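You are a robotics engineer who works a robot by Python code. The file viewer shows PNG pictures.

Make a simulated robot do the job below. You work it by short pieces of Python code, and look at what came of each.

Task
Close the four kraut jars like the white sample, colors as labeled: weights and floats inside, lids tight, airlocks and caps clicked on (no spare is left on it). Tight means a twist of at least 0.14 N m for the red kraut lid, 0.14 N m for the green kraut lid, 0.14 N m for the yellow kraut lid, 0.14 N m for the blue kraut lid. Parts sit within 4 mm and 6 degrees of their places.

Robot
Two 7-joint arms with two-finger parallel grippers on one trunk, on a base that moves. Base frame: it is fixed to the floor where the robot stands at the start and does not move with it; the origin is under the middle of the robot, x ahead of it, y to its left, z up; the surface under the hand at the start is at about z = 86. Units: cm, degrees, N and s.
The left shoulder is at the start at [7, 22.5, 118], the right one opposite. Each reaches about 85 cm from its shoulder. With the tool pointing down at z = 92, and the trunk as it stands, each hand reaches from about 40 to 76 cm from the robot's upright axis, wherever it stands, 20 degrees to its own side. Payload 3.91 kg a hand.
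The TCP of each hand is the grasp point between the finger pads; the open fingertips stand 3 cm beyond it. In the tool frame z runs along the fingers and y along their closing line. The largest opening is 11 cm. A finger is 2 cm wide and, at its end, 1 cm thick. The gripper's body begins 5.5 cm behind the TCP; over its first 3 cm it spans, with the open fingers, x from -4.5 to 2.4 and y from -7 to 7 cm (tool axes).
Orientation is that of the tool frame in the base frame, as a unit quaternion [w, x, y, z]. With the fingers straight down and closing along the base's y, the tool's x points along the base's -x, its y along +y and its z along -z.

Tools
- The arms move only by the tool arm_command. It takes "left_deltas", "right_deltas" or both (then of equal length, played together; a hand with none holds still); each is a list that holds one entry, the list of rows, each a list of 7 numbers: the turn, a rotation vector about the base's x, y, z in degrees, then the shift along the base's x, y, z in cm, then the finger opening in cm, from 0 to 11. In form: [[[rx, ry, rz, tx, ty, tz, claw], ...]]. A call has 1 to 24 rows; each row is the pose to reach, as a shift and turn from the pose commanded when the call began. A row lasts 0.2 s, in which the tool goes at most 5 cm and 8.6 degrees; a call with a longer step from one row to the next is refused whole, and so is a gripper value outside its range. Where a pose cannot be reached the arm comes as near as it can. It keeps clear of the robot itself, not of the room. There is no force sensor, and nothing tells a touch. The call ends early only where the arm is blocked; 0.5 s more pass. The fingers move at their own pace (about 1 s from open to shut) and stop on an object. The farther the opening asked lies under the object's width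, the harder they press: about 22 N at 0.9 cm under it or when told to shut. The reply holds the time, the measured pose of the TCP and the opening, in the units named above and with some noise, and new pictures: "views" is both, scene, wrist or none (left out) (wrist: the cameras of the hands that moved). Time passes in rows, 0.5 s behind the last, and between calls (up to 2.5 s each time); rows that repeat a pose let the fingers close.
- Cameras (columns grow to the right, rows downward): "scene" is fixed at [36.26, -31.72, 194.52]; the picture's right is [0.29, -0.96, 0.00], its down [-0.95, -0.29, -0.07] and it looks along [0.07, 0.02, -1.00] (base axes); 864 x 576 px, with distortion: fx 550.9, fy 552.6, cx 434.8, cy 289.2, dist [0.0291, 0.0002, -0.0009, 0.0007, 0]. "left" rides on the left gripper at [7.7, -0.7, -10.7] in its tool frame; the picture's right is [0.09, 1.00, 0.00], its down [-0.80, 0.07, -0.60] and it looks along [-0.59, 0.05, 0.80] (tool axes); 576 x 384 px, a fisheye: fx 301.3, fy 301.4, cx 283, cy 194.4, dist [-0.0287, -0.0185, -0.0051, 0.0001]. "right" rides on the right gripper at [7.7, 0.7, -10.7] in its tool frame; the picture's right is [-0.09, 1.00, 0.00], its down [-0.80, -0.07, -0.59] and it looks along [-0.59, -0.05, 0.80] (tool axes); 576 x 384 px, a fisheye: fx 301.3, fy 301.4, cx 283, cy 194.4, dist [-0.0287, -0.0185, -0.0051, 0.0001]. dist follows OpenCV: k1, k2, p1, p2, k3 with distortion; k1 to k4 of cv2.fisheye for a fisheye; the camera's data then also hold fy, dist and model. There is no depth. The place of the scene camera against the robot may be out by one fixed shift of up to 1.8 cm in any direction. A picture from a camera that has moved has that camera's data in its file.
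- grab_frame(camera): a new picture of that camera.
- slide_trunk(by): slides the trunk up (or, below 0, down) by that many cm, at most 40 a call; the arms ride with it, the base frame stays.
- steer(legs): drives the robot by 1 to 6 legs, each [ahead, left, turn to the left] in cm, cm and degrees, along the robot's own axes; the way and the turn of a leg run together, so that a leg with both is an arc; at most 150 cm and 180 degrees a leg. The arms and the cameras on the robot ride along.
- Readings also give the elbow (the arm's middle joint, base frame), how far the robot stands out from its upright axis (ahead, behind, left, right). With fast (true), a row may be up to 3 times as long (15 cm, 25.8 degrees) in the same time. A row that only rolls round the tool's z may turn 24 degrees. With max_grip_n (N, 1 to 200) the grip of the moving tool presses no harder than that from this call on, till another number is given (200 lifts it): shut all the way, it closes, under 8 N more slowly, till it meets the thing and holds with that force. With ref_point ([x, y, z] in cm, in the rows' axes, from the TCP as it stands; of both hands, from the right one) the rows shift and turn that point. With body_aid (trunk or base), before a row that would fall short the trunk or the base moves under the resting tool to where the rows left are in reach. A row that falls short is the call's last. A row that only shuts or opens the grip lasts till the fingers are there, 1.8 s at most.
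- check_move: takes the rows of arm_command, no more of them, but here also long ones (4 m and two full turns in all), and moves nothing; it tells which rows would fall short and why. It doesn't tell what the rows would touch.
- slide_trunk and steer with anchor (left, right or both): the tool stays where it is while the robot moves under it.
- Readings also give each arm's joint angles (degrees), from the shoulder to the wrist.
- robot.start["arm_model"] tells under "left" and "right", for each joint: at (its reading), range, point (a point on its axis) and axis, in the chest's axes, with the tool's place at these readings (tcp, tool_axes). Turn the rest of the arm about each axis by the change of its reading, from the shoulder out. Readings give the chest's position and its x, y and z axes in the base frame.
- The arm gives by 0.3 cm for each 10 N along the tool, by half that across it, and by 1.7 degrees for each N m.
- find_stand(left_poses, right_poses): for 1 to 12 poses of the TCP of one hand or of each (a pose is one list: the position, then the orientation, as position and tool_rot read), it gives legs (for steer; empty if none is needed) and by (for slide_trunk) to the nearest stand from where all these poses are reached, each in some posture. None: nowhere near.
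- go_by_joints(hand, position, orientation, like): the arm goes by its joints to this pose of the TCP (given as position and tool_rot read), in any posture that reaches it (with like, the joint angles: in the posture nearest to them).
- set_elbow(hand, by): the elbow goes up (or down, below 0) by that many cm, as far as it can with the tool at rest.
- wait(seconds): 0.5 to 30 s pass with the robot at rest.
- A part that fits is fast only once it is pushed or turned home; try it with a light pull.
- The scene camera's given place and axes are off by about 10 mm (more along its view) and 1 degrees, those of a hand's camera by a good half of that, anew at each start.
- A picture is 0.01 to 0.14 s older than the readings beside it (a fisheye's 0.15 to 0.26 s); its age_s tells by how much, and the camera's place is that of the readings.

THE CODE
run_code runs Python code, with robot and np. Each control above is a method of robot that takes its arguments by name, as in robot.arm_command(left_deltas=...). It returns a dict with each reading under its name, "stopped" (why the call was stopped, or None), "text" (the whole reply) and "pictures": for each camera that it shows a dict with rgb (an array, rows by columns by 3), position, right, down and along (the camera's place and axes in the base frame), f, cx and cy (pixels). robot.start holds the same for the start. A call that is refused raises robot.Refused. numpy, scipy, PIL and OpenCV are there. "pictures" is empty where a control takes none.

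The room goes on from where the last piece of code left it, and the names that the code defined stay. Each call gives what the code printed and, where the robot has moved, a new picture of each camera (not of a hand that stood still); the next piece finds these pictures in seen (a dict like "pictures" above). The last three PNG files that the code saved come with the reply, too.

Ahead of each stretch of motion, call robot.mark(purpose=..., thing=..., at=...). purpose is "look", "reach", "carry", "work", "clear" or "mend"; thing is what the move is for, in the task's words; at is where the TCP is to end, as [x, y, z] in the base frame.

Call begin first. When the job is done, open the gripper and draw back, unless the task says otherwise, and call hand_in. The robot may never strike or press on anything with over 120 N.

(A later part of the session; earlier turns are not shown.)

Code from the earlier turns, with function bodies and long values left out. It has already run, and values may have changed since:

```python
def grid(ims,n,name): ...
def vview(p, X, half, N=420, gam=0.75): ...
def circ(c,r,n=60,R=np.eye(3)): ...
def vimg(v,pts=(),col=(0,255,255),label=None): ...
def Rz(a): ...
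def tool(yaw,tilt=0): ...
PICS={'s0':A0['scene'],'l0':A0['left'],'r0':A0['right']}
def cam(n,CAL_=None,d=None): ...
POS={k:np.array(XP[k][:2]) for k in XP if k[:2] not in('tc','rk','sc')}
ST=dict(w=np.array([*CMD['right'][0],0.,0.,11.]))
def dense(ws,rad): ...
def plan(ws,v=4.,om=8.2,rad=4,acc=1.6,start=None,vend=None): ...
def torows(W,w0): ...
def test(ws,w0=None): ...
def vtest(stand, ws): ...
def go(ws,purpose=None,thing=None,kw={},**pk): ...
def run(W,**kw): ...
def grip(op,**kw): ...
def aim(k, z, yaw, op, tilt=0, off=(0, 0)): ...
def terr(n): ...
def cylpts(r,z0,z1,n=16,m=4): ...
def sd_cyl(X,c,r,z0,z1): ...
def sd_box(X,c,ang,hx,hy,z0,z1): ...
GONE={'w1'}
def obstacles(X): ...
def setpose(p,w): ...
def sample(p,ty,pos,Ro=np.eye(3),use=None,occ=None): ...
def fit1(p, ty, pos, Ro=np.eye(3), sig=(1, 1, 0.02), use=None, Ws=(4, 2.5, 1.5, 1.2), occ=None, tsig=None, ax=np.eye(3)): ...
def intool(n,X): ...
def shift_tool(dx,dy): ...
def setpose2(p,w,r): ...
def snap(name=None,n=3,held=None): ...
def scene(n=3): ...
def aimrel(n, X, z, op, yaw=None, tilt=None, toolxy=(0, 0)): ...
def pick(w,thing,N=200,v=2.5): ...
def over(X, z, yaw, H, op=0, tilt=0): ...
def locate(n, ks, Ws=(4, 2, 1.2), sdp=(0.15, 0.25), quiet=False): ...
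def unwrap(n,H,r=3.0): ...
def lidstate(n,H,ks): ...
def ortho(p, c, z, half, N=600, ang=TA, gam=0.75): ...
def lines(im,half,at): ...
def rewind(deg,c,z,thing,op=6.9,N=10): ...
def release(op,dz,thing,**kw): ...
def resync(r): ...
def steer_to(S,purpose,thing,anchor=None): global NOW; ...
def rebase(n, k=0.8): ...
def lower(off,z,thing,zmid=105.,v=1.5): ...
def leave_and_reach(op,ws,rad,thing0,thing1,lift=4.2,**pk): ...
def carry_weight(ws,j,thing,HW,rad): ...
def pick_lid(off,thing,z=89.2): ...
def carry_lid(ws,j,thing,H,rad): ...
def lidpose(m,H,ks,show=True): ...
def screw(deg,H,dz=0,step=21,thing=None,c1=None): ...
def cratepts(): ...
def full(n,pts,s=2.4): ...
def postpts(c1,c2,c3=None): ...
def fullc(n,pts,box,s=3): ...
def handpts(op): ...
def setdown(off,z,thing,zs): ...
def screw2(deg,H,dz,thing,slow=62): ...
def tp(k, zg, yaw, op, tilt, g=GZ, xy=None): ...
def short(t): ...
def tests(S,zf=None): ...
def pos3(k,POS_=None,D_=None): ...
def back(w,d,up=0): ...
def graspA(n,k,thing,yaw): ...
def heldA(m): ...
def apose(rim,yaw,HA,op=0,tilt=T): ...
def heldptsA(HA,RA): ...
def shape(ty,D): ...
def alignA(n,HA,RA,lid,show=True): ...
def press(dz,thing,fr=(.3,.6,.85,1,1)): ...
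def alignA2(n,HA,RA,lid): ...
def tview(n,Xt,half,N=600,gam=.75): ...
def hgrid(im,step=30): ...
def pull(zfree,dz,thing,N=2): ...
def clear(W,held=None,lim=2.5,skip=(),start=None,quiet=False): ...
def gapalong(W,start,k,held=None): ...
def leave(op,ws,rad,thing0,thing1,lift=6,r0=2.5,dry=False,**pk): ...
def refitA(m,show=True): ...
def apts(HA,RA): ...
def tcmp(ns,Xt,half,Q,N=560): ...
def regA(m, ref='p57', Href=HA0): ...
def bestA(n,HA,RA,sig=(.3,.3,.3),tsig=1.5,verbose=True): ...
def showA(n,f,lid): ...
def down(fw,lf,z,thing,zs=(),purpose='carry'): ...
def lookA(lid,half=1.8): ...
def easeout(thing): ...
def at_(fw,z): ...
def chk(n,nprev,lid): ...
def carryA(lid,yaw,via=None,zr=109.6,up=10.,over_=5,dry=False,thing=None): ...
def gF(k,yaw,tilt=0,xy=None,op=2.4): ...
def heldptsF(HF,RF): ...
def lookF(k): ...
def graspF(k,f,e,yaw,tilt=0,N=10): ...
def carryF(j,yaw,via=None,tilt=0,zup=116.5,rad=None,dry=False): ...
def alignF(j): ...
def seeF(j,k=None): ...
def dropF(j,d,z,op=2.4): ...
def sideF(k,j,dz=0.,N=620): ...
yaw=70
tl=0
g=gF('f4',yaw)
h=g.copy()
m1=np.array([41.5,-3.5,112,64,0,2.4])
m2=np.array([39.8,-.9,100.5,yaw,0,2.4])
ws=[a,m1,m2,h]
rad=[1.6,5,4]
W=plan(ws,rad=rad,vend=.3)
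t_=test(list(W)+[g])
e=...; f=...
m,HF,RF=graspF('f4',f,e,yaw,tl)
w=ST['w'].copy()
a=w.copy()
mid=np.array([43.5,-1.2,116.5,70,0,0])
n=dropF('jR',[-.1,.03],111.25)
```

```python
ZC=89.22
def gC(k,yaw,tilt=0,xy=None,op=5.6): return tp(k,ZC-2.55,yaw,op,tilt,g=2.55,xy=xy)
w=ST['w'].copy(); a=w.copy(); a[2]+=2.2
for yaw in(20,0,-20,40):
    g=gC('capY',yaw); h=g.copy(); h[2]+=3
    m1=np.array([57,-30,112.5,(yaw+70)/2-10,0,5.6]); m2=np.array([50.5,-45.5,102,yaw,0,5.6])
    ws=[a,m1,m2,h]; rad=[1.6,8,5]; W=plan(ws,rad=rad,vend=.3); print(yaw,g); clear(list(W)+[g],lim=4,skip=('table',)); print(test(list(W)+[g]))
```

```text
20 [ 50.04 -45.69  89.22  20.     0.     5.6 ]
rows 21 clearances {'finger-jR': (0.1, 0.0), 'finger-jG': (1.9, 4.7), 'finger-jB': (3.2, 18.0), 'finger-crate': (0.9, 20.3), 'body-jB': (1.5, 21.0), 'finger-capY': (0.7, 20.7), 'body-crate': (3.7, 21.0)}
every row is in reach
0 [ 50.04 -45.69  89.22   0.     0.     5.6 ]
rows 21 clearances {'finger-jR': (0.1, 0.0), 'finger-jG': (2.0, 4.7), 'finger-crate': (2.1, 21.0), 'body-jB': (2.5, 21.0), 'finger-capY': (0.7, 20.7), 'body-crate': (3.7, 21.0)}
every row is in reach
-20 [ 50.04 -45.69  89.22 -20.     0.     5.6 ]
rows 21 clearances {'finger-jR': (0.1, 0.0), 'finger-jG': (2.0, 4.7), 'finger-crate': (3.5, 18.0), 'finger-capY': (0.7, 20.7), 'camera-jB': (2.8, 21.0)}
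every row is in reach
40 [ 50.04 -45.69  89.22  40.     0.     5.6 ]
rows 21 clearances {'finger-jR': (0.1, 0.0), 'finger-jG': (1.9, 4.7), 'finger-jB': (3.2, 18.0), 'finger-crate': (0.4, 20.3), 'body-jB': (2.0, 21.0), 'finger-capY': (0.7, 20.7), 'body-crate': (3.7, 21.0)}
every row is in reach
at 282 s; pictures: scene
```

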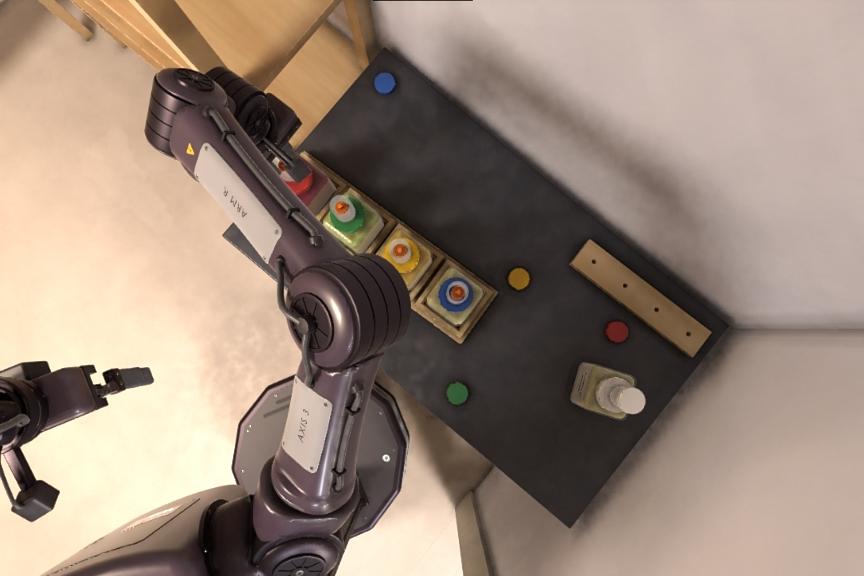

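```python
def lookC(k):
    n=snap(); p=cam(n); f=fit1(p,'cap',pos3(k),sig=(.5,.5,.03),Ws=(4,2,1.2)); e=p['tool'][0]-ST['w'][:3]; print('fit',f['pos'],POS[k],f['n'],round(f['med'],2),'err',e,'in tool',intool(n,f['pos']))
    vimg(vview(p,f['pos']+[0,0,1.5],5,800),[f['X']]).save('a.png'); return n,f,e
yaw=-8; tl=0; g=gC('capY',yaw); h=g.copy(); h[2]+=2.8
a=w.copy(); a[2]+=2.8; m1=np.array([58,-30,112.5,22,0,5.6]); m2=np.array([50.8,-45.7,101,yaw,0,5.6])
ws=[a,m1,m2,h]; rad=[2,9,5]; W=plan(ws,rad=rad,vend=.3); c=clear(list(W)+[g],lim=4,skip=('table',)); t_=test(list(W)+[g]); print(t_)
if t_.startswith('every') and all(v[0]>2 for k,v in c.items() if k[1] not in('jR','capY')): go(ws,'reach','yellow cap',rad=rad,vend=.3); n,f,e=lookC('capY')
```

```text
rows 21 clearances {'finger-jR': (0.1, 0.0), 'finger-jG': (2.4, 4.7), 'finger-crate': (2.6, 20.3), 'body-jB': (3.2, 21.0), 'finger-capY': (0.7, 20.7), 'body-crate': (3.9, 21.0)}
every row is in reach
t=286.2 rows 20 tcp [49.92, -45.66, 92.0] d [-0.12  0.03 -0.02] op 5.57 q [21.4, 108.5, -63.9, 87.7, -49.2, 18.7, 128.8] elb uv [ 42. -34.] 135.31 chest z 127.58 [50.0, -360.0] {}
p109 errs cam,tcp,rotcam,rottcp [-0.21  0.02  0.09 -0.12  0.03 -0.02 -0.11  0.17  0.26 -0.1   0.24  0.2 ]
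fit [ 50.   -45.69  86.07] [ 50.04 -45.69] 121 0.2 err [-0.13  0.02  0.03] in tool [-0.11  0.    5.98]
at 286 s; pictures: scene, right, a.png
```

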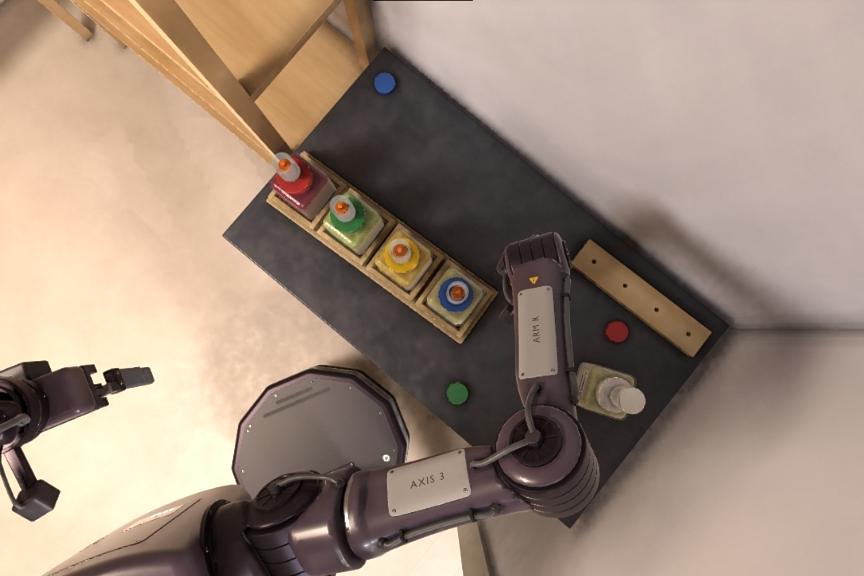

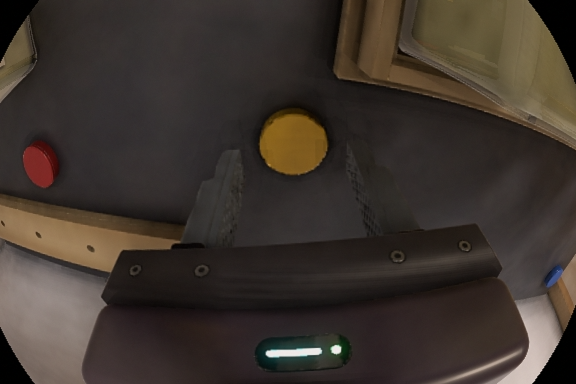

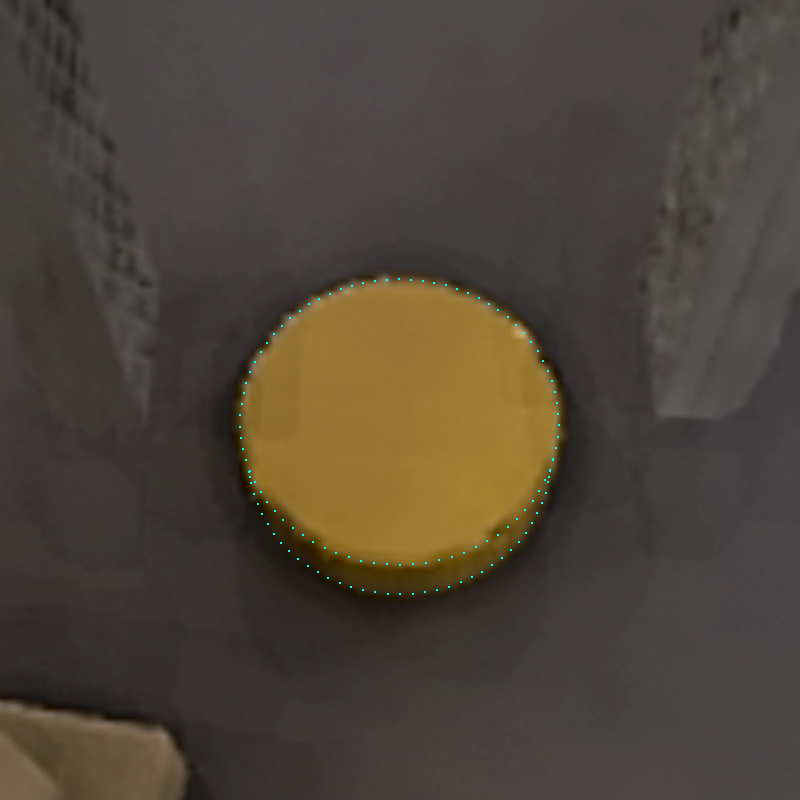

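```python
def graspC(k,f,e,yaw,thing,tilt=0,N=200):
    g=gC(k,yaw,tilt,xy=f['pos'][:2]); g[:2]-=e[:2]*.6; g[2]-=min(e[2],0); r=pick(g,thing,N); GONE.add(k)
    m=snap(); p=cam(m); t,R=p['tool']; ff=fit1(p,'cap',f['pos'],sig=(.3,.3,.07),Ws=(3,2,1.2),tsig=1)
    HC=intool(m,ff['pos']); RC=R.T@ff['R']; print('bottom in tool',HC,'tilt',ff['x'][3:],ff['sd'],ff['n'],round(ff['med'],2),'pos',ff['pos'])
    vimg(vview(p,ff['pos']+[0,0,.8],3.6,800),[ff['X']]).save('a.png'); return m,HC,RC
m,HC,RC=graspC('capY',f,e,yaw,'yellow cap')
```

```text
t=288.2 rows 5 tcp [50.22, -45.68, 89.07] d [ 0.14  0.02 -0.15] op 4.0 q [20.4, 104.3, -64.7, 84.4, -47.7, 17.3, 128.4] elb uv [ 43. -34.] 132.86 chest z 127.57 [40.0, -360.0] {}
p110 errs cam,tcp,rotcam,rottcp [-0.13  0.13  0.15  0.14  0.02 -0.15 -0.03  0.3   0.04  0.02  0.34 -0.02]
bottom in tool [ 0.06 -0.    3.07] tilt [-0.09 -0.66] [0.02 0.01 0.04 0.57 0.44] 99 0.15 pos [ 50.01 -45.63  86.15]
at 288 s; pictures: scene, right, a.png
```

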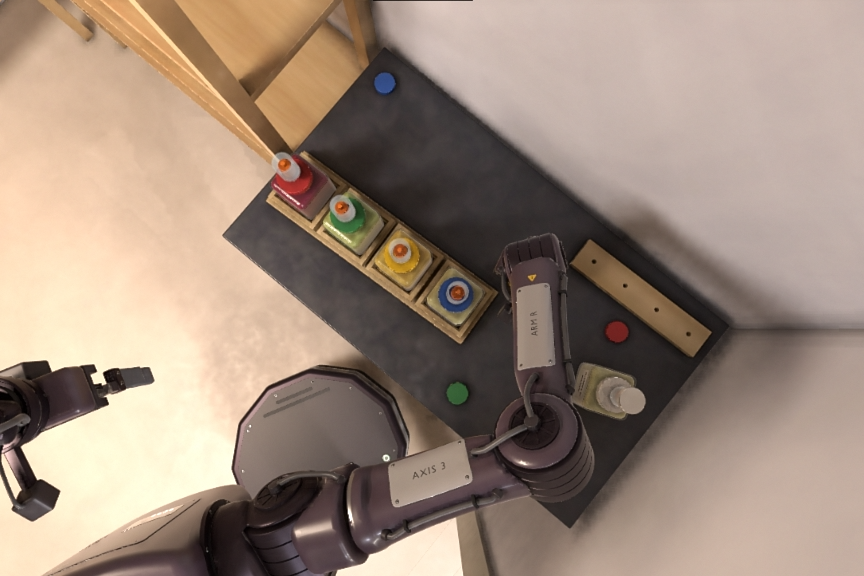

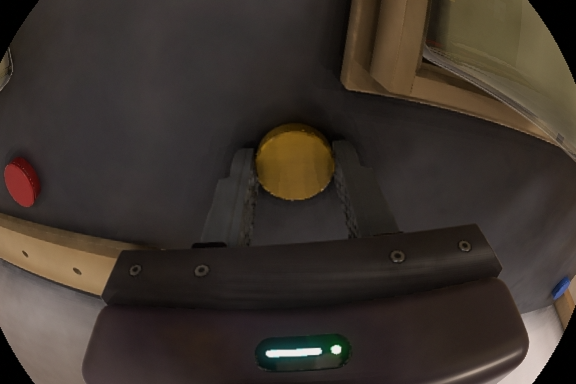

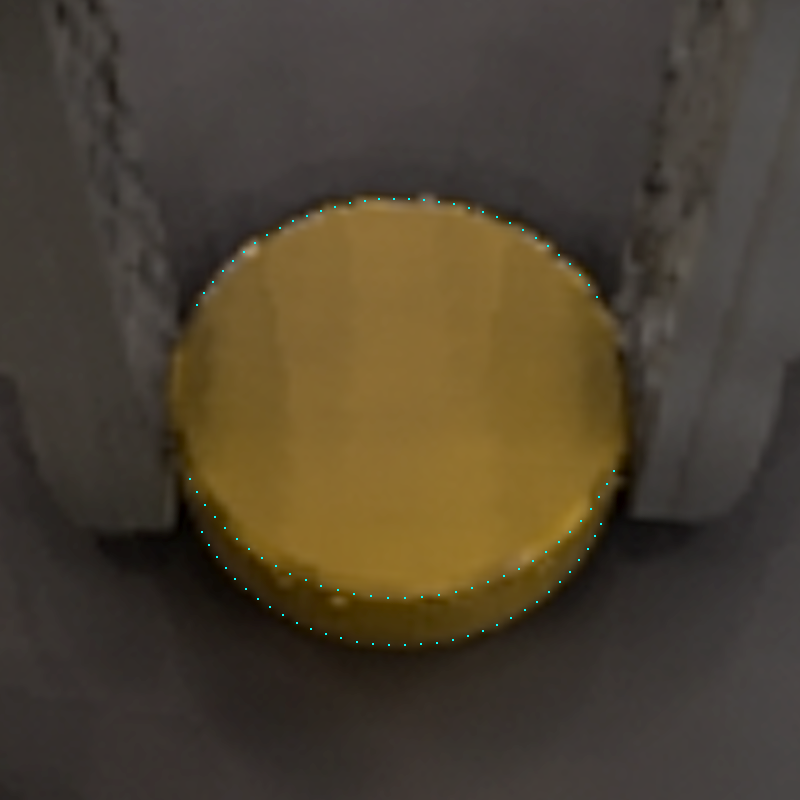

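```python
def heldptsC(HC,RC): return cylpts(2.05,0,1.1)@RC.T+HC
def carryC(j,yaw,via,rad,thing,tilt=0,dry=False,zb=108.55,over_=3.):
    w=ST['w'].copy(); Rt=tool(yaw,tilt); e=np.array([*(np.r_[POS['a'+j[1]+'@']-[.12,.03],zb]-Rt@HC),yaw,tilt,0]); b=e.copy(); b[2]+=over_
    ws=via+[b,e]; W=plan(ws,rad=rad,vend=.25); c=clear(W,heldptsC(HC,RC),start=np.r_[w[:5],4.0],lim=3.5); t_=test(list(W[-24:]) if len(W)<=24 else ws); print(t_,len(W)); print(gapalong(W,w,j,heldptsC(HC,RC)))
    if dry or not t_.startswith('every') or any(v[0]<1.5 for k,v in c.items() if k[1] not in(j,'table')): return None
    robot.mark(purpose='carry',thing=thing,at=[round(float(x),1) for x in e[:3]]); return run(W)
def alignC(j,k=None,tsig=1,sz=.07):
    k=k or snap(); p=cam(k); t,R=p['tool']; ff=fit1(p,'cap',t+R@HC,R@RC,sig=(.1,.1,sz),Ws=(3,2,1.2),tsig=tsig)
    oc=[(ff['pos'],ff['R'],[(2.13,-.1,1.15)])]
    fl=fit1(p,'lid',pos3('lid'+j[1]+'@'),sig=(.5,.5,.1),occ=oc+[(pos3('a'+j[1]+'@'),np.eye(3),[(1.8,-5.5,0.1)])],Ws=(4,2,1.2))
    fa=fit1(p,'a',np.r_[fl['pos'][:2],fl['pos'][2]+8.62],sig=(.2,.2,.05),occ=oc,Ws=(2.5,1.5,1.2))
    Ry=Rz(PICS[k]['w'][3]); print('cap in tool',intool(k,ff['pos']),'was',HC,'axis',(Ry.T@ff['R'][:,2])[:2]*57.3)
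    d1=Ry.T@(fa['pos']-ff['pos']); d2=Ry.T@(fl['pos']+[0,0,8.62]-ff['pos']); print('rim-bottom',d1,'by lid',d2,'rim',fa['pos'],fa['n'],round(fa['med'],2),'lid',fl['pos'],fl['n'],round(fl['med'],2))
    grid([vimg(vview(p,fa['pos']+[0,0,-1],4.6,760)),vimg(vview(p,fa['pos']+[0,0,-1],4.6,760),[ff['X'],fa['X'],fl['X']])],2,'a.png'); return k,d1,d2
w=ST['w'].copy(); a=w.copy(); a[2]=98; mid=np.array([52,-35,113,3,0,0])
if carryC('jY',15,[a,mid],[5,7,2.2],'yellow cap'): n,d1,d2=alignC('jY')
```

```text
rows 17 clearances {'finger-table': (0.2, 0.0), 'finger-crate': (2.8, 0.0), 'body-jB': (3.2, 0.0), 'held-table': (0.1, 0.0), 'held-crate': (2.7, 2.3), 'finger-jY': (0.5, 17.0), 'held-jY': (0.4, 17.0)}
every row is in reach 17
[14.6, 14.6, 14.6, 14.4, 13.2, 11.4, 10.3, 10.5, 8.8, 6.3, 4.2, 3.0, 3.0, 3.0, 2.2, 1.3, 0.7, 0.4]
t=291.9 rows 17 tcp [46.17, -23.78, 111.56] d [ 0.15 -0.03 -0.06] op 4.0 q [5.4, 126.6, -12.9, 114.5, -67.9, 30.7, 139.6] elb uv [ 39. -30.] 145.01 chest z 127.6 [30.0, -320.0] {}
p111 errs cam,tcp,rotcam,rottcp [ 0.14 -0.    0.02  0.15 -0.03 -0.06  0.09  0.47 -0.17  0.28  0.5  -0.18]
cap in tool [0.06 0.   3.06] was [ 0.06 -0.    3.07] axis [-0.62 -0.15]
rim-bottom [ 0.04 -0.05 -0.47] by lid [ 0.04 -0.06 -0.48] rim [ 46.11 -23.8  108.07] 49 0.15 lid [ 46.12 -23.81  99.44] 106 0.27
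at 292 s; pictures: scene, right, a.png
```

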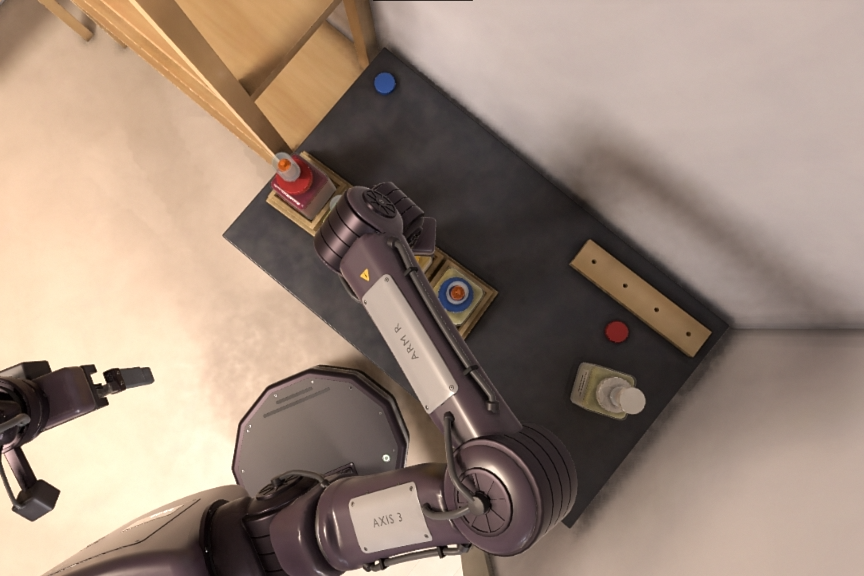

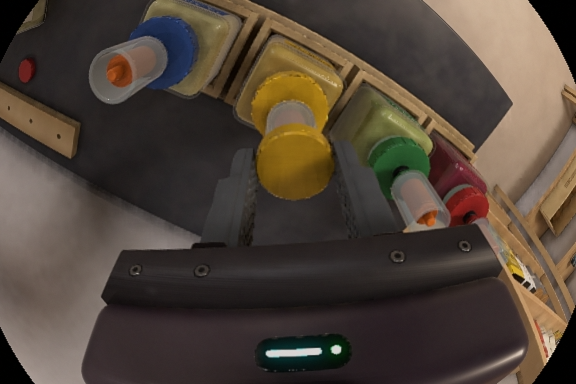

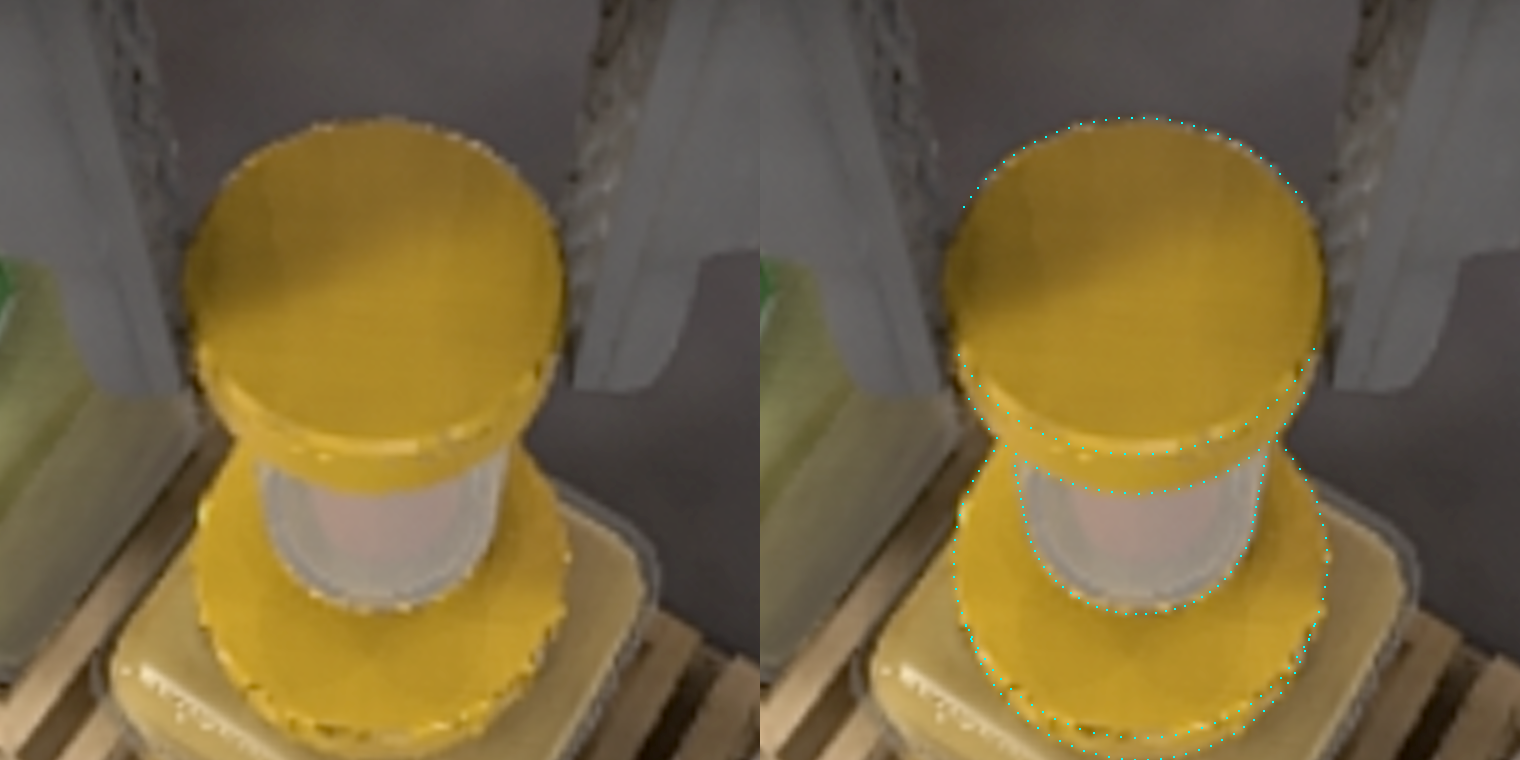

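```python
z0=ST['w'][2]; down(.02,-.06,z0-1.15,'yellow cap',zs=[z0-.25,z0-.55,z0-.9]); n,d1,d2=alignC('jY')
```

```text
t=292.9 rows 4 tcp [46.12, -23.79, 110.53] d [0.07 0.01 0.06] op 4.0 q [4.7, 125.6, -13.4, 114.7, -67.2, 29.2, 139.9] elb uv [ 40. -30.] 144.51 chest z 127.61 [30.0, -320.0] {}
p112 errs cam,tcp,rotcam,rottcp [-0.03  0.04  0.14  0.07  0.01  0.06  0.07  0.55 -0.31  0.17  0.48 -0.3 ]
cap in tool [0.06 0.01 3.06] was [ 0.06 -0.    3.07] axis [-0.65 -0.23]
rim-bottom [ 0.02 -0.01  0.53] by lid [ 0.02 -0.02  0.53] rim [ 46.   -23.79 108.02] 44 0.14 lid [ 46.01 -23.79  99.41] 105 0.31
at 293 s; pictures: scene, right, a.png
```

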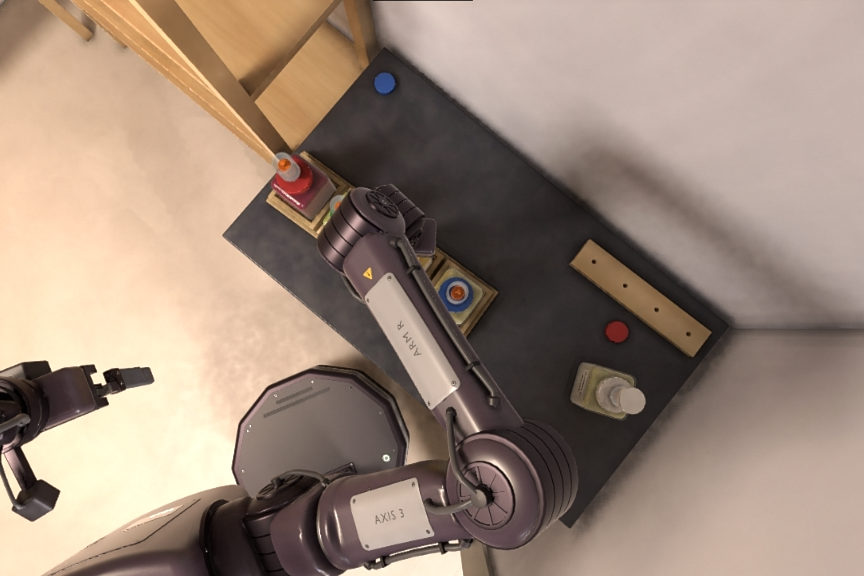

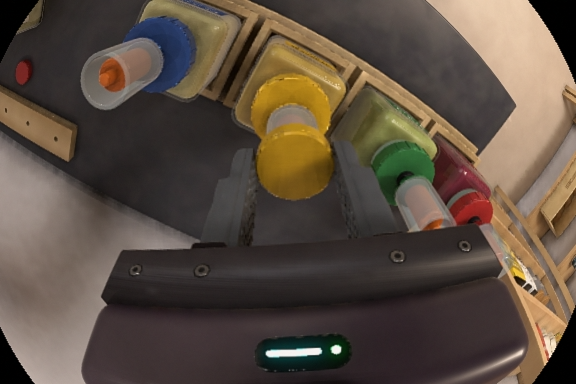

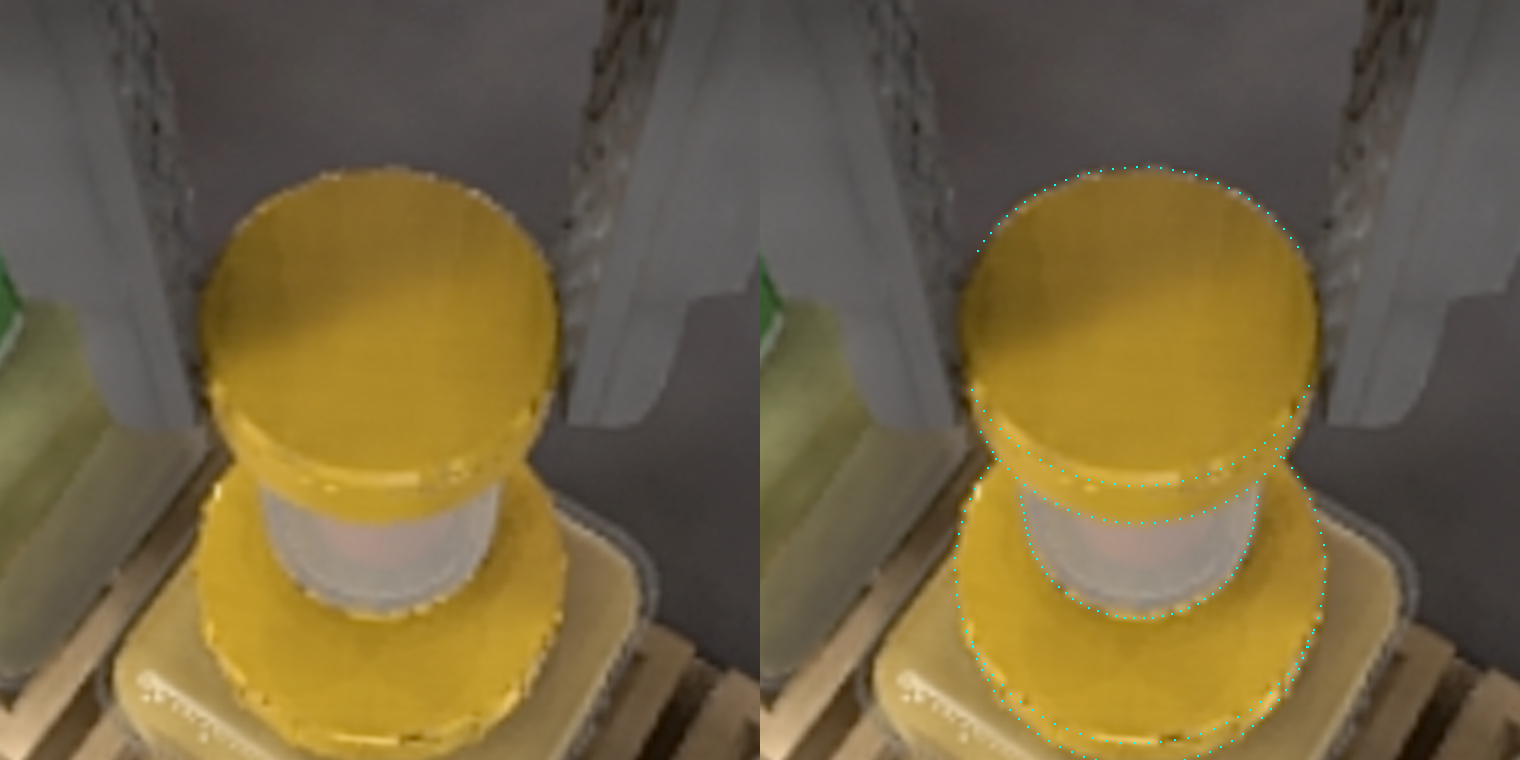

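```python
z0=ST['w'][2]; down(0,0,z0-.9,'yellow cap',zs=[z0-.3,z0-.55,z0-.78,z0-.9],purpose='work'); n,d1,d2=alignC('jY',sz=.3)
```

```text
t=294.0 rows 5 tcp [46.12, -23.72, 110.15] d [0.07 0.08 0.58] op 4.03 q [4.5, 125.1, -13.5, 114.7, -67.0, 28.3, 140.1] elb uv [ 40. -30.] 144.62 chest z 127.59 [30.0, -320.0] {}
p113 errs cam,tcp,rotcam,rottcp [ 0.08  0.1   0.72  0.07  0.08  0.58  0.04  0.1  -0.34 -0.01  0.11 -0.41]
cap in tool [ 0.06 -0.01  2.93] was [ 0.06 -0.    3.07] axis [-0.85  0.41]
rim-bottom [-0.02 -0.    0.81] by lid [-0.04 -0.01  0.79] rim [ 46.04 -23.76 107.97] 45 0.21 lid [ 46.02 -23.77  99.33] 103 0.31
at 294 s; pictures: scene, right, a.png
```

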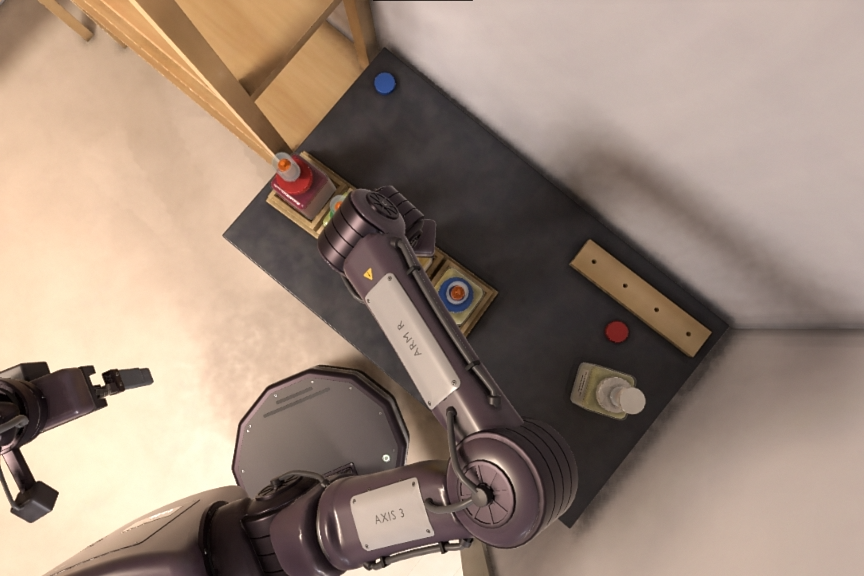

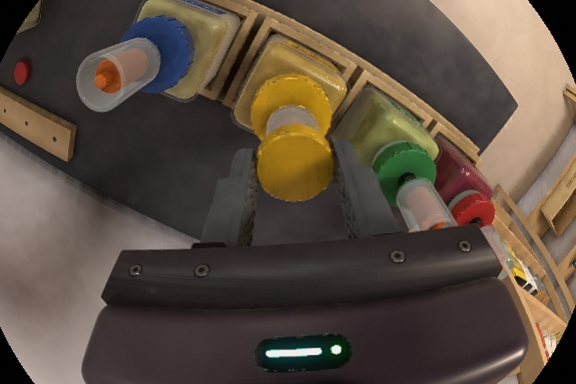

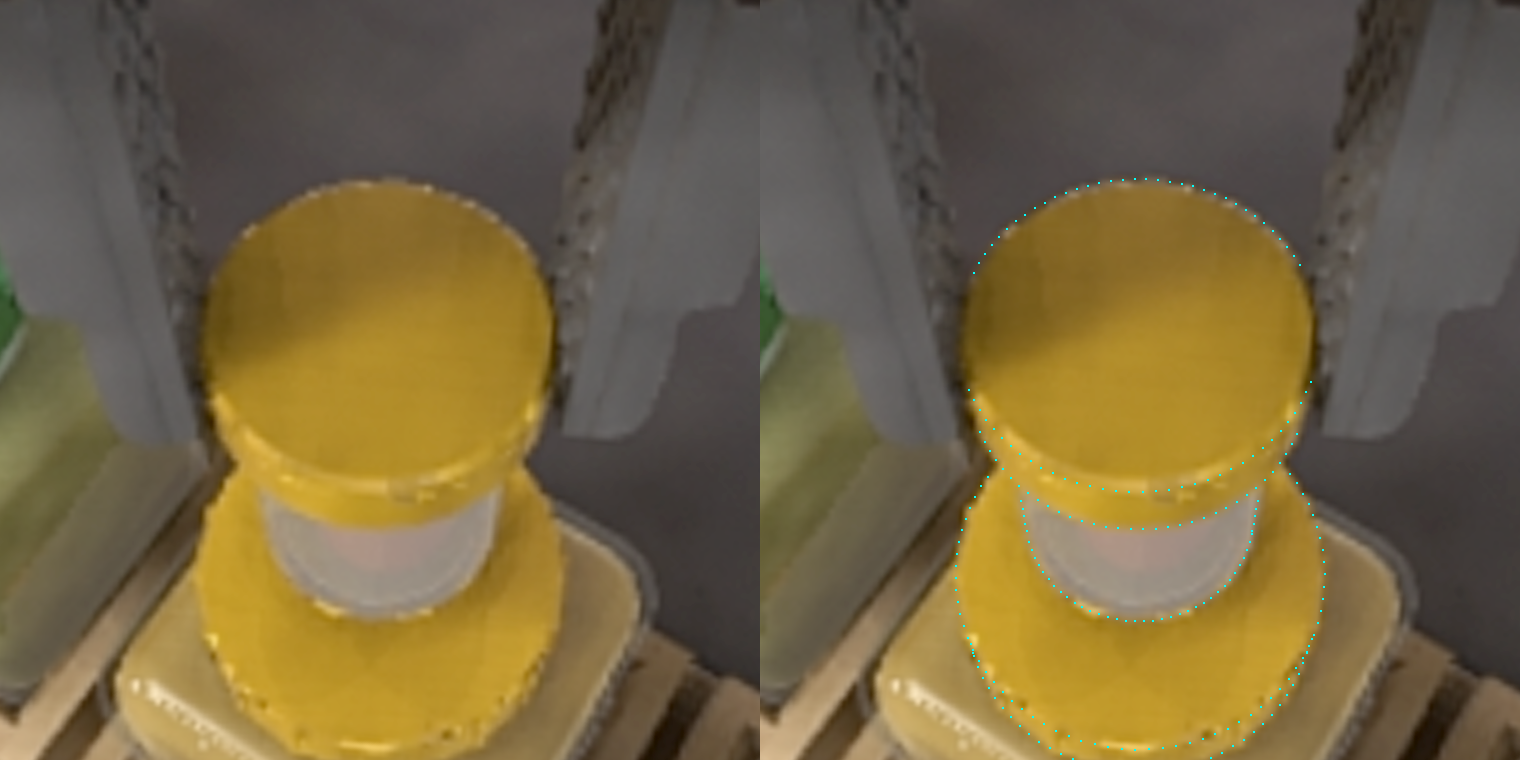

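```python
pull(110.24,.55,'yellow cap',2); HCp=HC.copy(); HC=HC+[0,0,.25]; n,d1,d2=alignC('jY',sz=.4)
```

```text
t=294.8 rows 2 tcp [46.11, -23.76, 110.13] d [ 0.06  0.04 -0.11] op 4.0 q [4.8, 125.2, -13.7, 114.8, -67.1, 28.7, 139.9] elb uv [ 40. -30.] 144.39 chest z 127.72 [30.0, -320.0] {}
t=295.8 rows 3 tcp [46.17, -23.64, 110.72] d [ 0.12  0.16 -0.07] op 4.06 q [4.4, 125.8, -12.6, 114.6, -67.8, 29.4, 140.0] elb uv [ 40. -30.] 144.66 chest z 127.73 [30.0, -320.0] {}
p114 errs cam,tcp,rotcam,rottcp [ 0.16  0.24  0.09  0.12  0.16 -0.07 -0.25  0.35 -0.27 -0.29  0.42 -0.3 ]
cap in tool [ 0.12 -0.01  2.92] was [ 0.06 -0.    3.32] axis [-1.99  0.36]
rim-bottom [ 0.16 -0.02  0.28] by lid [0.04 0.02 0.24] rim [ 46.2  -23.67 108.15] 43 0.33 lid [ 46.07 -23.66  99.5 ] 106 0.29
at 296 s; pictures: scene, right, a.png
```

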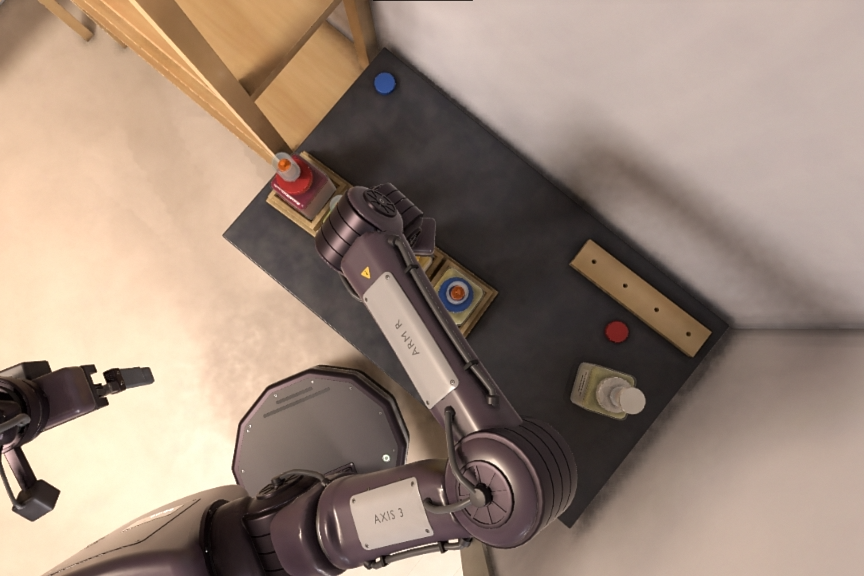

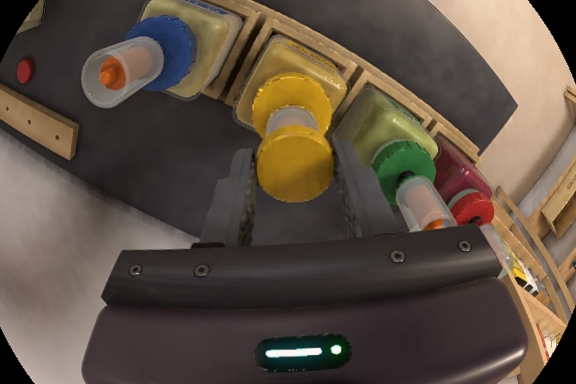

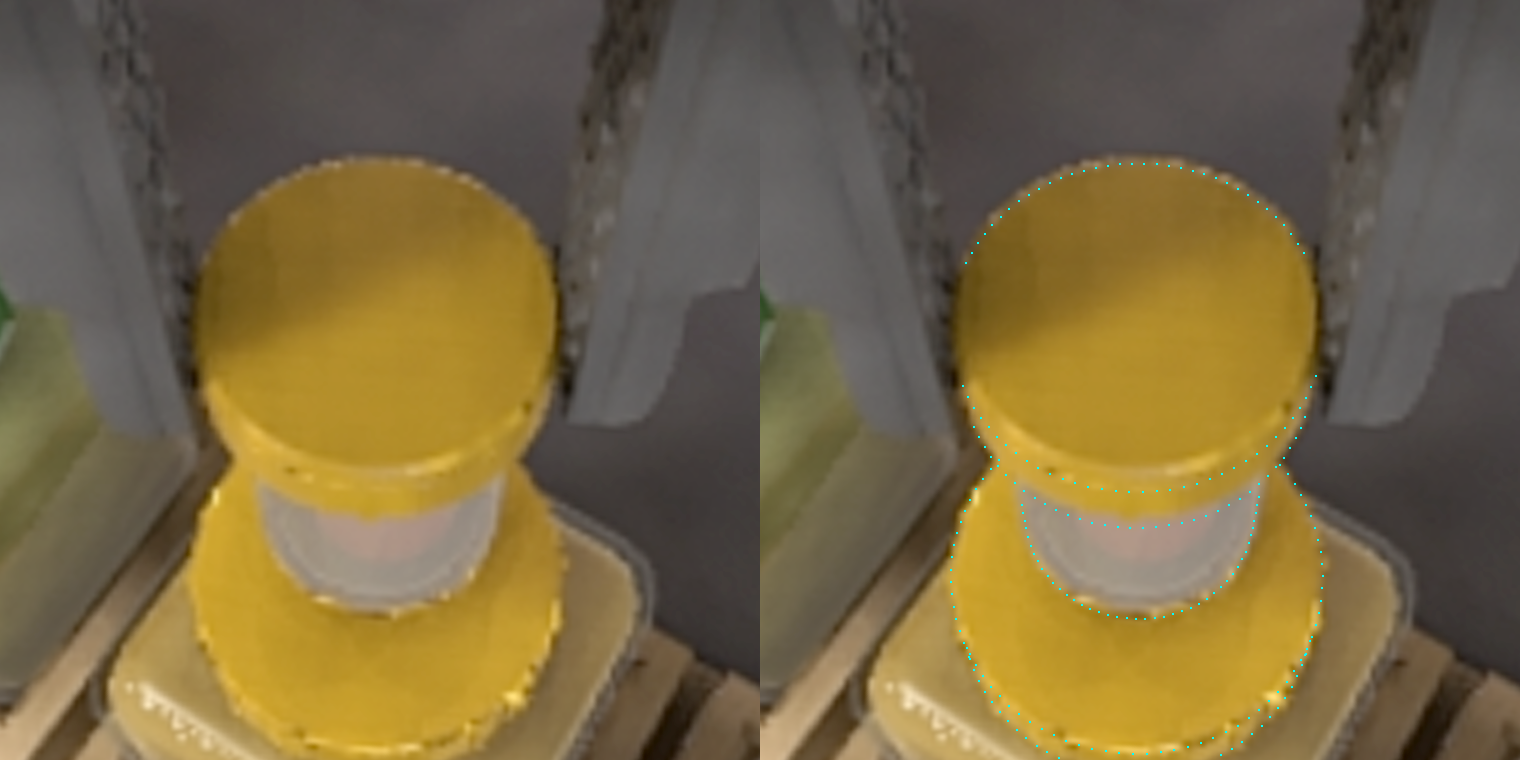

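```python
HC=np.array([.06,0,2.93])
ims=[]
for k in('p111','p112','p113','p114'):
    p=cam(k); t,R=p['tool']; H_=np.array([.06,0,3.06 if k<'p113' else 2.93])
    PICS[k]['occ']=[(t+R@H_,np.eye(3),[(2.13,-.1,1.15)])]; PICS[k]['d']=np.zeros(6); locate(k,['lidB@','aB@','lidG@','capR'])
    p=cam(k); t,R=p['tool']; ff=fit1(p,'cap',t+R@H_,R@RC,sig=(.1,.1,.2),Ws=(2,1.2),tsig=1,occ=[]) if False else None
    PICS[k].pop('occ'); p=cam(k); ff=fit1(p,'cap',t+R@H_,R@RC,sig=(.05,.05,.15),Ws=(2,1.2),tsig=.5); oc=[(ff['pos'],ff['R'],[(2.13,-.1,1.15)])]
    fl=fit1(p,'lid',pos3('lidY@'),sig=(.1,.1,.3),occ=oc+[(pos3('aY@'),np.eye(3),[(1.8,-5.5,0.1)])],Ws=(3,2,1.2))
    fa=fit1(p,'a',np.r_[fl['pos'][:2],108.2],sig=(.02,.02,.6),occ=oc,Ws=(3,2,1.2))
    print(k,'tcp',t,'cap',ff['pos'],'rim',fa['pos'],round(fa['med'],2),'lid',fl['pos'],round(fl['med'],2))
    c=pos3('lidY@'); Q=np.vstack([circ(c+[0,0,8.62-5.05],1.68,50),circ(c+[0,0,1.51],2.96,70),circ(c+[0,0,8.62-.8],2.03,50)])
    ims.append(vimg(vview(p,c+[0,0,4.5],3.6,480),[Q],label=k)); ims.append(vimg(vview(p,c+[0,0,4.5],3.6,480)))
grid(ims[::2]+ims[1::2],4,'a.png')
```

```text
p111 seen pose - cmd [ 0.06  0.03 -0.02  0.07  0.39 -0.16] sd [0.02 0.03 0.02 0.08 0.05 0.03]
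p111 tcp [ 46.08 -23.71 111.6 ] cap [ 46.   -23.72 108.54] rim [ 46.04 -23.77 108.11] 0.19 lid [ 46.05 -23.78  99.47] 0.3
p112 seen pose - cmd [ 0.04  0.03  0.18  0.06  0.37 -0.22] sd [0.02 0.03 0.02 0.08 0.05 0.03]
p112 tcp [ 46.1  -23.77 110.65] cap [ 46.01 -23.78 107.59] rim [ 46.04 -23.78 108.09] 0.15 lid [ 46.05 -23.79  99.49] 0.31
p113 seen pose - cmd [ 0.07  0.07  0.68  0.07  0.05 -0.3 ] sd [0.02 0.03 0.02 0.08 0.05 0.03]
p113 tcp [ 46.12 -23.73 110.25] cap [ 46.07 -23.75 107.32] rim [ 46.05 -23.75 108.18] 0.21 lid [ 46.06 -23.76  99.42] 0.3
p114 seen pose - cmd [ 0.12  0.06 -0.13 -0.3   0.37 -0.22] sd [0.02 0.03 0.02 0.08 0.05 0.03]
p114 tcp [ 46.18 -23.74 110.66] cap [ 46.11 -23.76 107.81] rim [ 46.06 -23.8  108.62] 0.2 lid [ 46.05 -23.77  99.42] 0.28
at 296 s; pictures: a.png
```

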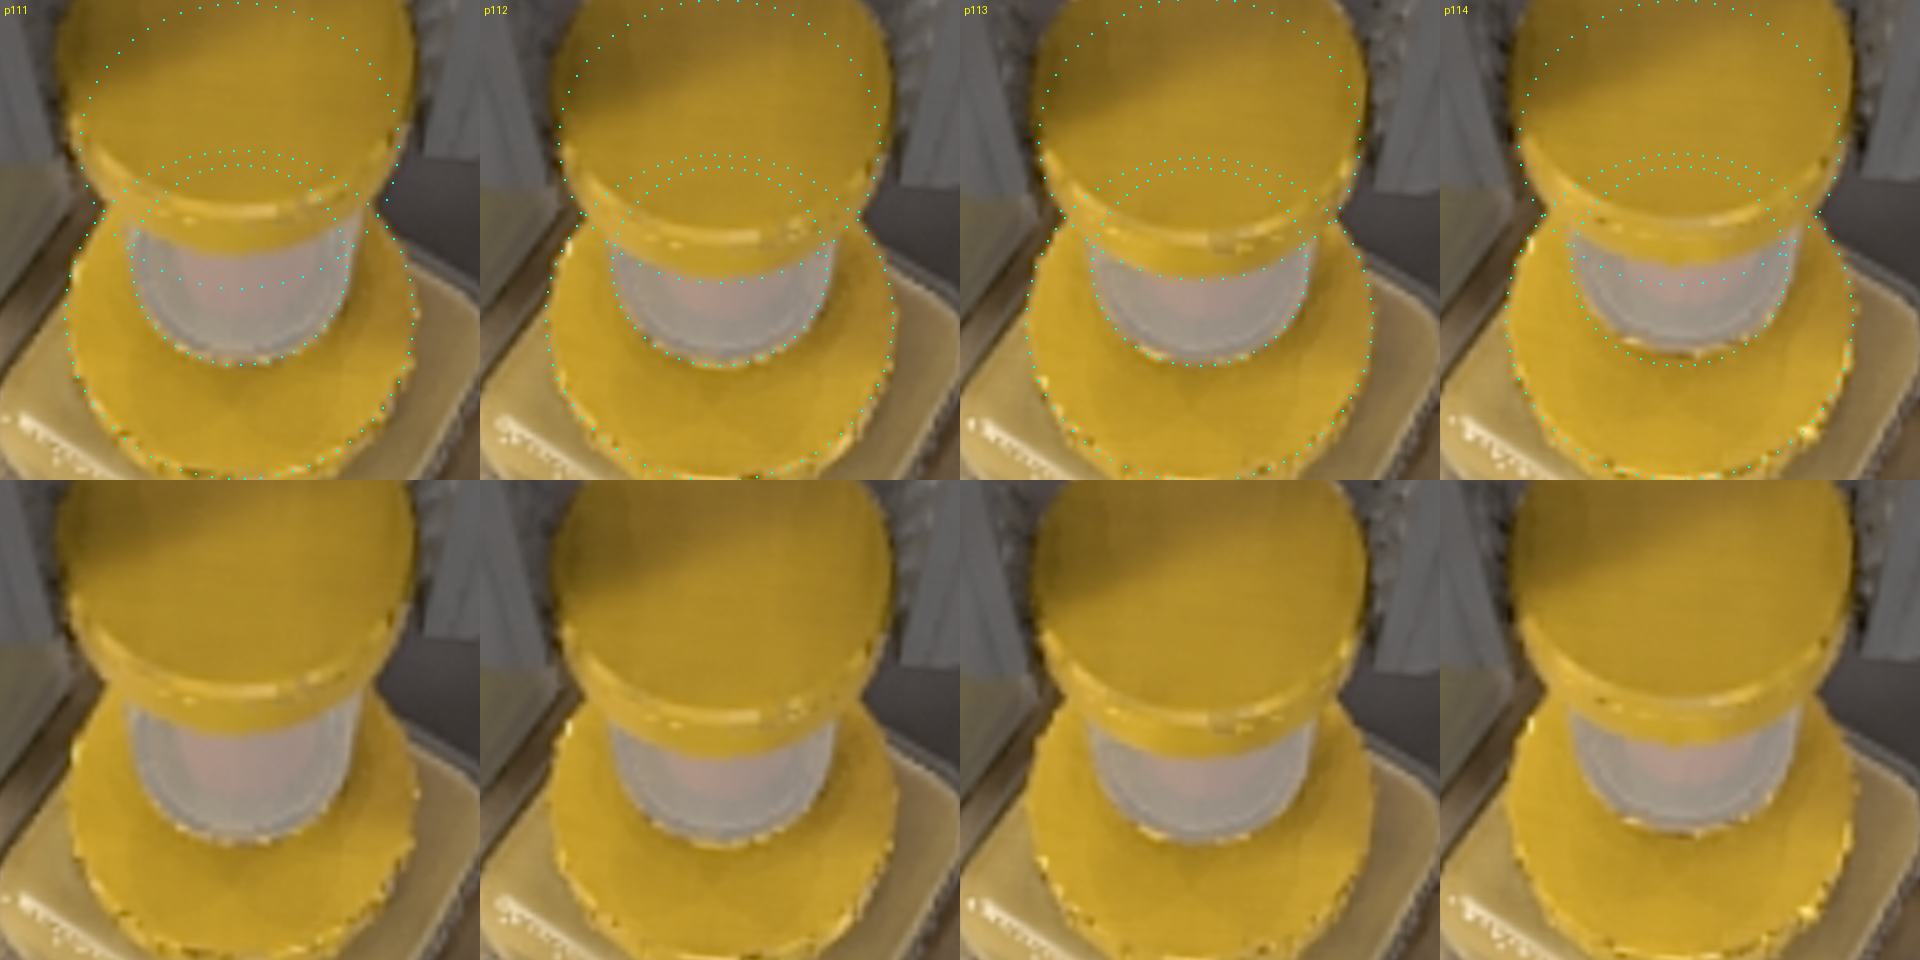

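```python
w=ST['w'].copy()
def atz(z): q=w.copy(); q[2]=z; return q
W=[atz(z) for z in(110.7,110.5,110.25,109.95,109.65,109.42,109.35,109.35)]
robot.mark(purpose='mend',thing='yellow airlock',at=[round(float(x),1) for x in W[-1][:3]]); run(W,max_grip_n=200)
def stack(j,k=None,H=None,others=None):
    k=k or snap(); p=cam(k); t,R=p['tool']; H=HC if H is None else H; c0=pos3('lid'+j[1]+'@')
    if others:
        PICS[k]['occ']=[(t+R@H,np.eye(3),[(2.13,-.1,1.15)])]; PICS[k]['d']=np.zeros(6); locate(k,others); PICS[k].pop('occ'); p=cam(k); t,R=p['tool']
    best=None
    for dz in(-.25,0,.25,.5):
        ff=fit1(p,'cap',t+R@(H+[0,0,dz]),R@RC,sig=(.05,.05,.2),Ws=(2.5,1.5,1.2),tsig=.5)
        if best is None or ff['med']<best['med']: best=ff
    ff=best; oc=[(ff['pos'],ff['R'],[(2.13,-.1,1.15)])]
    fl=fit1(p,'lid',c0,sig=(.15,.15,.15),occ=oc+[(pos3('a'+j[1]+'@'),np.eye(3),[(1.8,-5.5,0.1)])],Ws=(3,2,1.2))
    fa=fit1(p,'a',np.r_[fl['pos'][:2],fl['pos'][2]+8.8],sig=(.02,.02,.6),occ=oc,Ws=(3,2,1.2))
    print(k,'cap in tool',intool(k,ff['pos']),'cap bottom-lid',np.round(Rz(PICS[k]['w'][3]).T@(ff['pos']-fl['pos']),2),'rim-lid',round(fa['pos'][2]-fl['pos'][2],2),'meds',np.round([ff['med'],fa['med'],fl['med']],2),'lid',fl['pos'])
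    c=fl['pos']; Q=np.vstack([circ(c+[0,0,8.62-5.05],1.68,50),circ(c+[0,0,1.51],2.96,70),circ(c+[0,0,8.62-.8],2.03,50)])
    PICS[k]['im']=vimg(vview(p,c+[0,0,5.5],4,620),[Q],label=k); return k,intool(k,ff['pos'])
oth=['lidB@','aB@','lidG@','capR']
for k in('p113','p114'): stack('jY',k,others=oth)
n,H1=stack('jY',others=oth); grid([PICS[k]['im'] for k in('p113','p114',n)],3,'a.png')
```

```text
t=297.5 rows 8 tcp [46.16, -23.59, 109.88] d [0.11 0.21 0.53] op 4.03 q [3.7, 125.3, -13.4, 114.7, -66.5, 28.1, 140.3] elb uv [ 40. -30.] 144.57 chest z 127.67 [30.0, -320.0] {}
p113 seen pose - cmd [ 0.07  0.07  0.68  0.07  0.05 -0.3 ] sd [0.02 0.03 0.02 0.08 0.05 0.03]
p113 cap in tool [ 0.06 -0.    2.92] cap bottom-lid [0.01 0.01 7.91] rim-lid 8.77 meds [0.22 0.21 0.31] lid [ 46.05 -23.76  99.42]
p114 seen pose - cmd [ 0.12  0.06 -0.13 -0.3   0.37 -0.22] sd [0.02 0.03 0.02 0.08 0.05 0.03]
p114 cap in tool [0.05 0.   2.86] cap bottom-lid [ 0.06 -0.    8.38] rim-lid 9.2 meds [0.17 0.18 0.27] lid [ 46.05 -23.77  99.42]
p115 errs cam,tcp,rotcam,rottcp [ 0.03  0.17  0.73  0.11  0.21  0.53 -0.25  0.2  -0.19 -0.26  0.2  -0.3 ]
p115 seen pose - cmd [ 0.08  0.08  0.67 -0.34  0.08 -0.3 ] sd [0.02 0.03 0.02 0.08 0.05 0.03]
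p115 cap in tool [ 0.05 -0.    2.73] cap bottom-lid [0.02 0.01 7.88] rim-lid 8.62 meds [0.16 0.11 0.28] lid [ 46.06 -23.77  99.42]
at 298 s; pictures: scene, right, a.png
```

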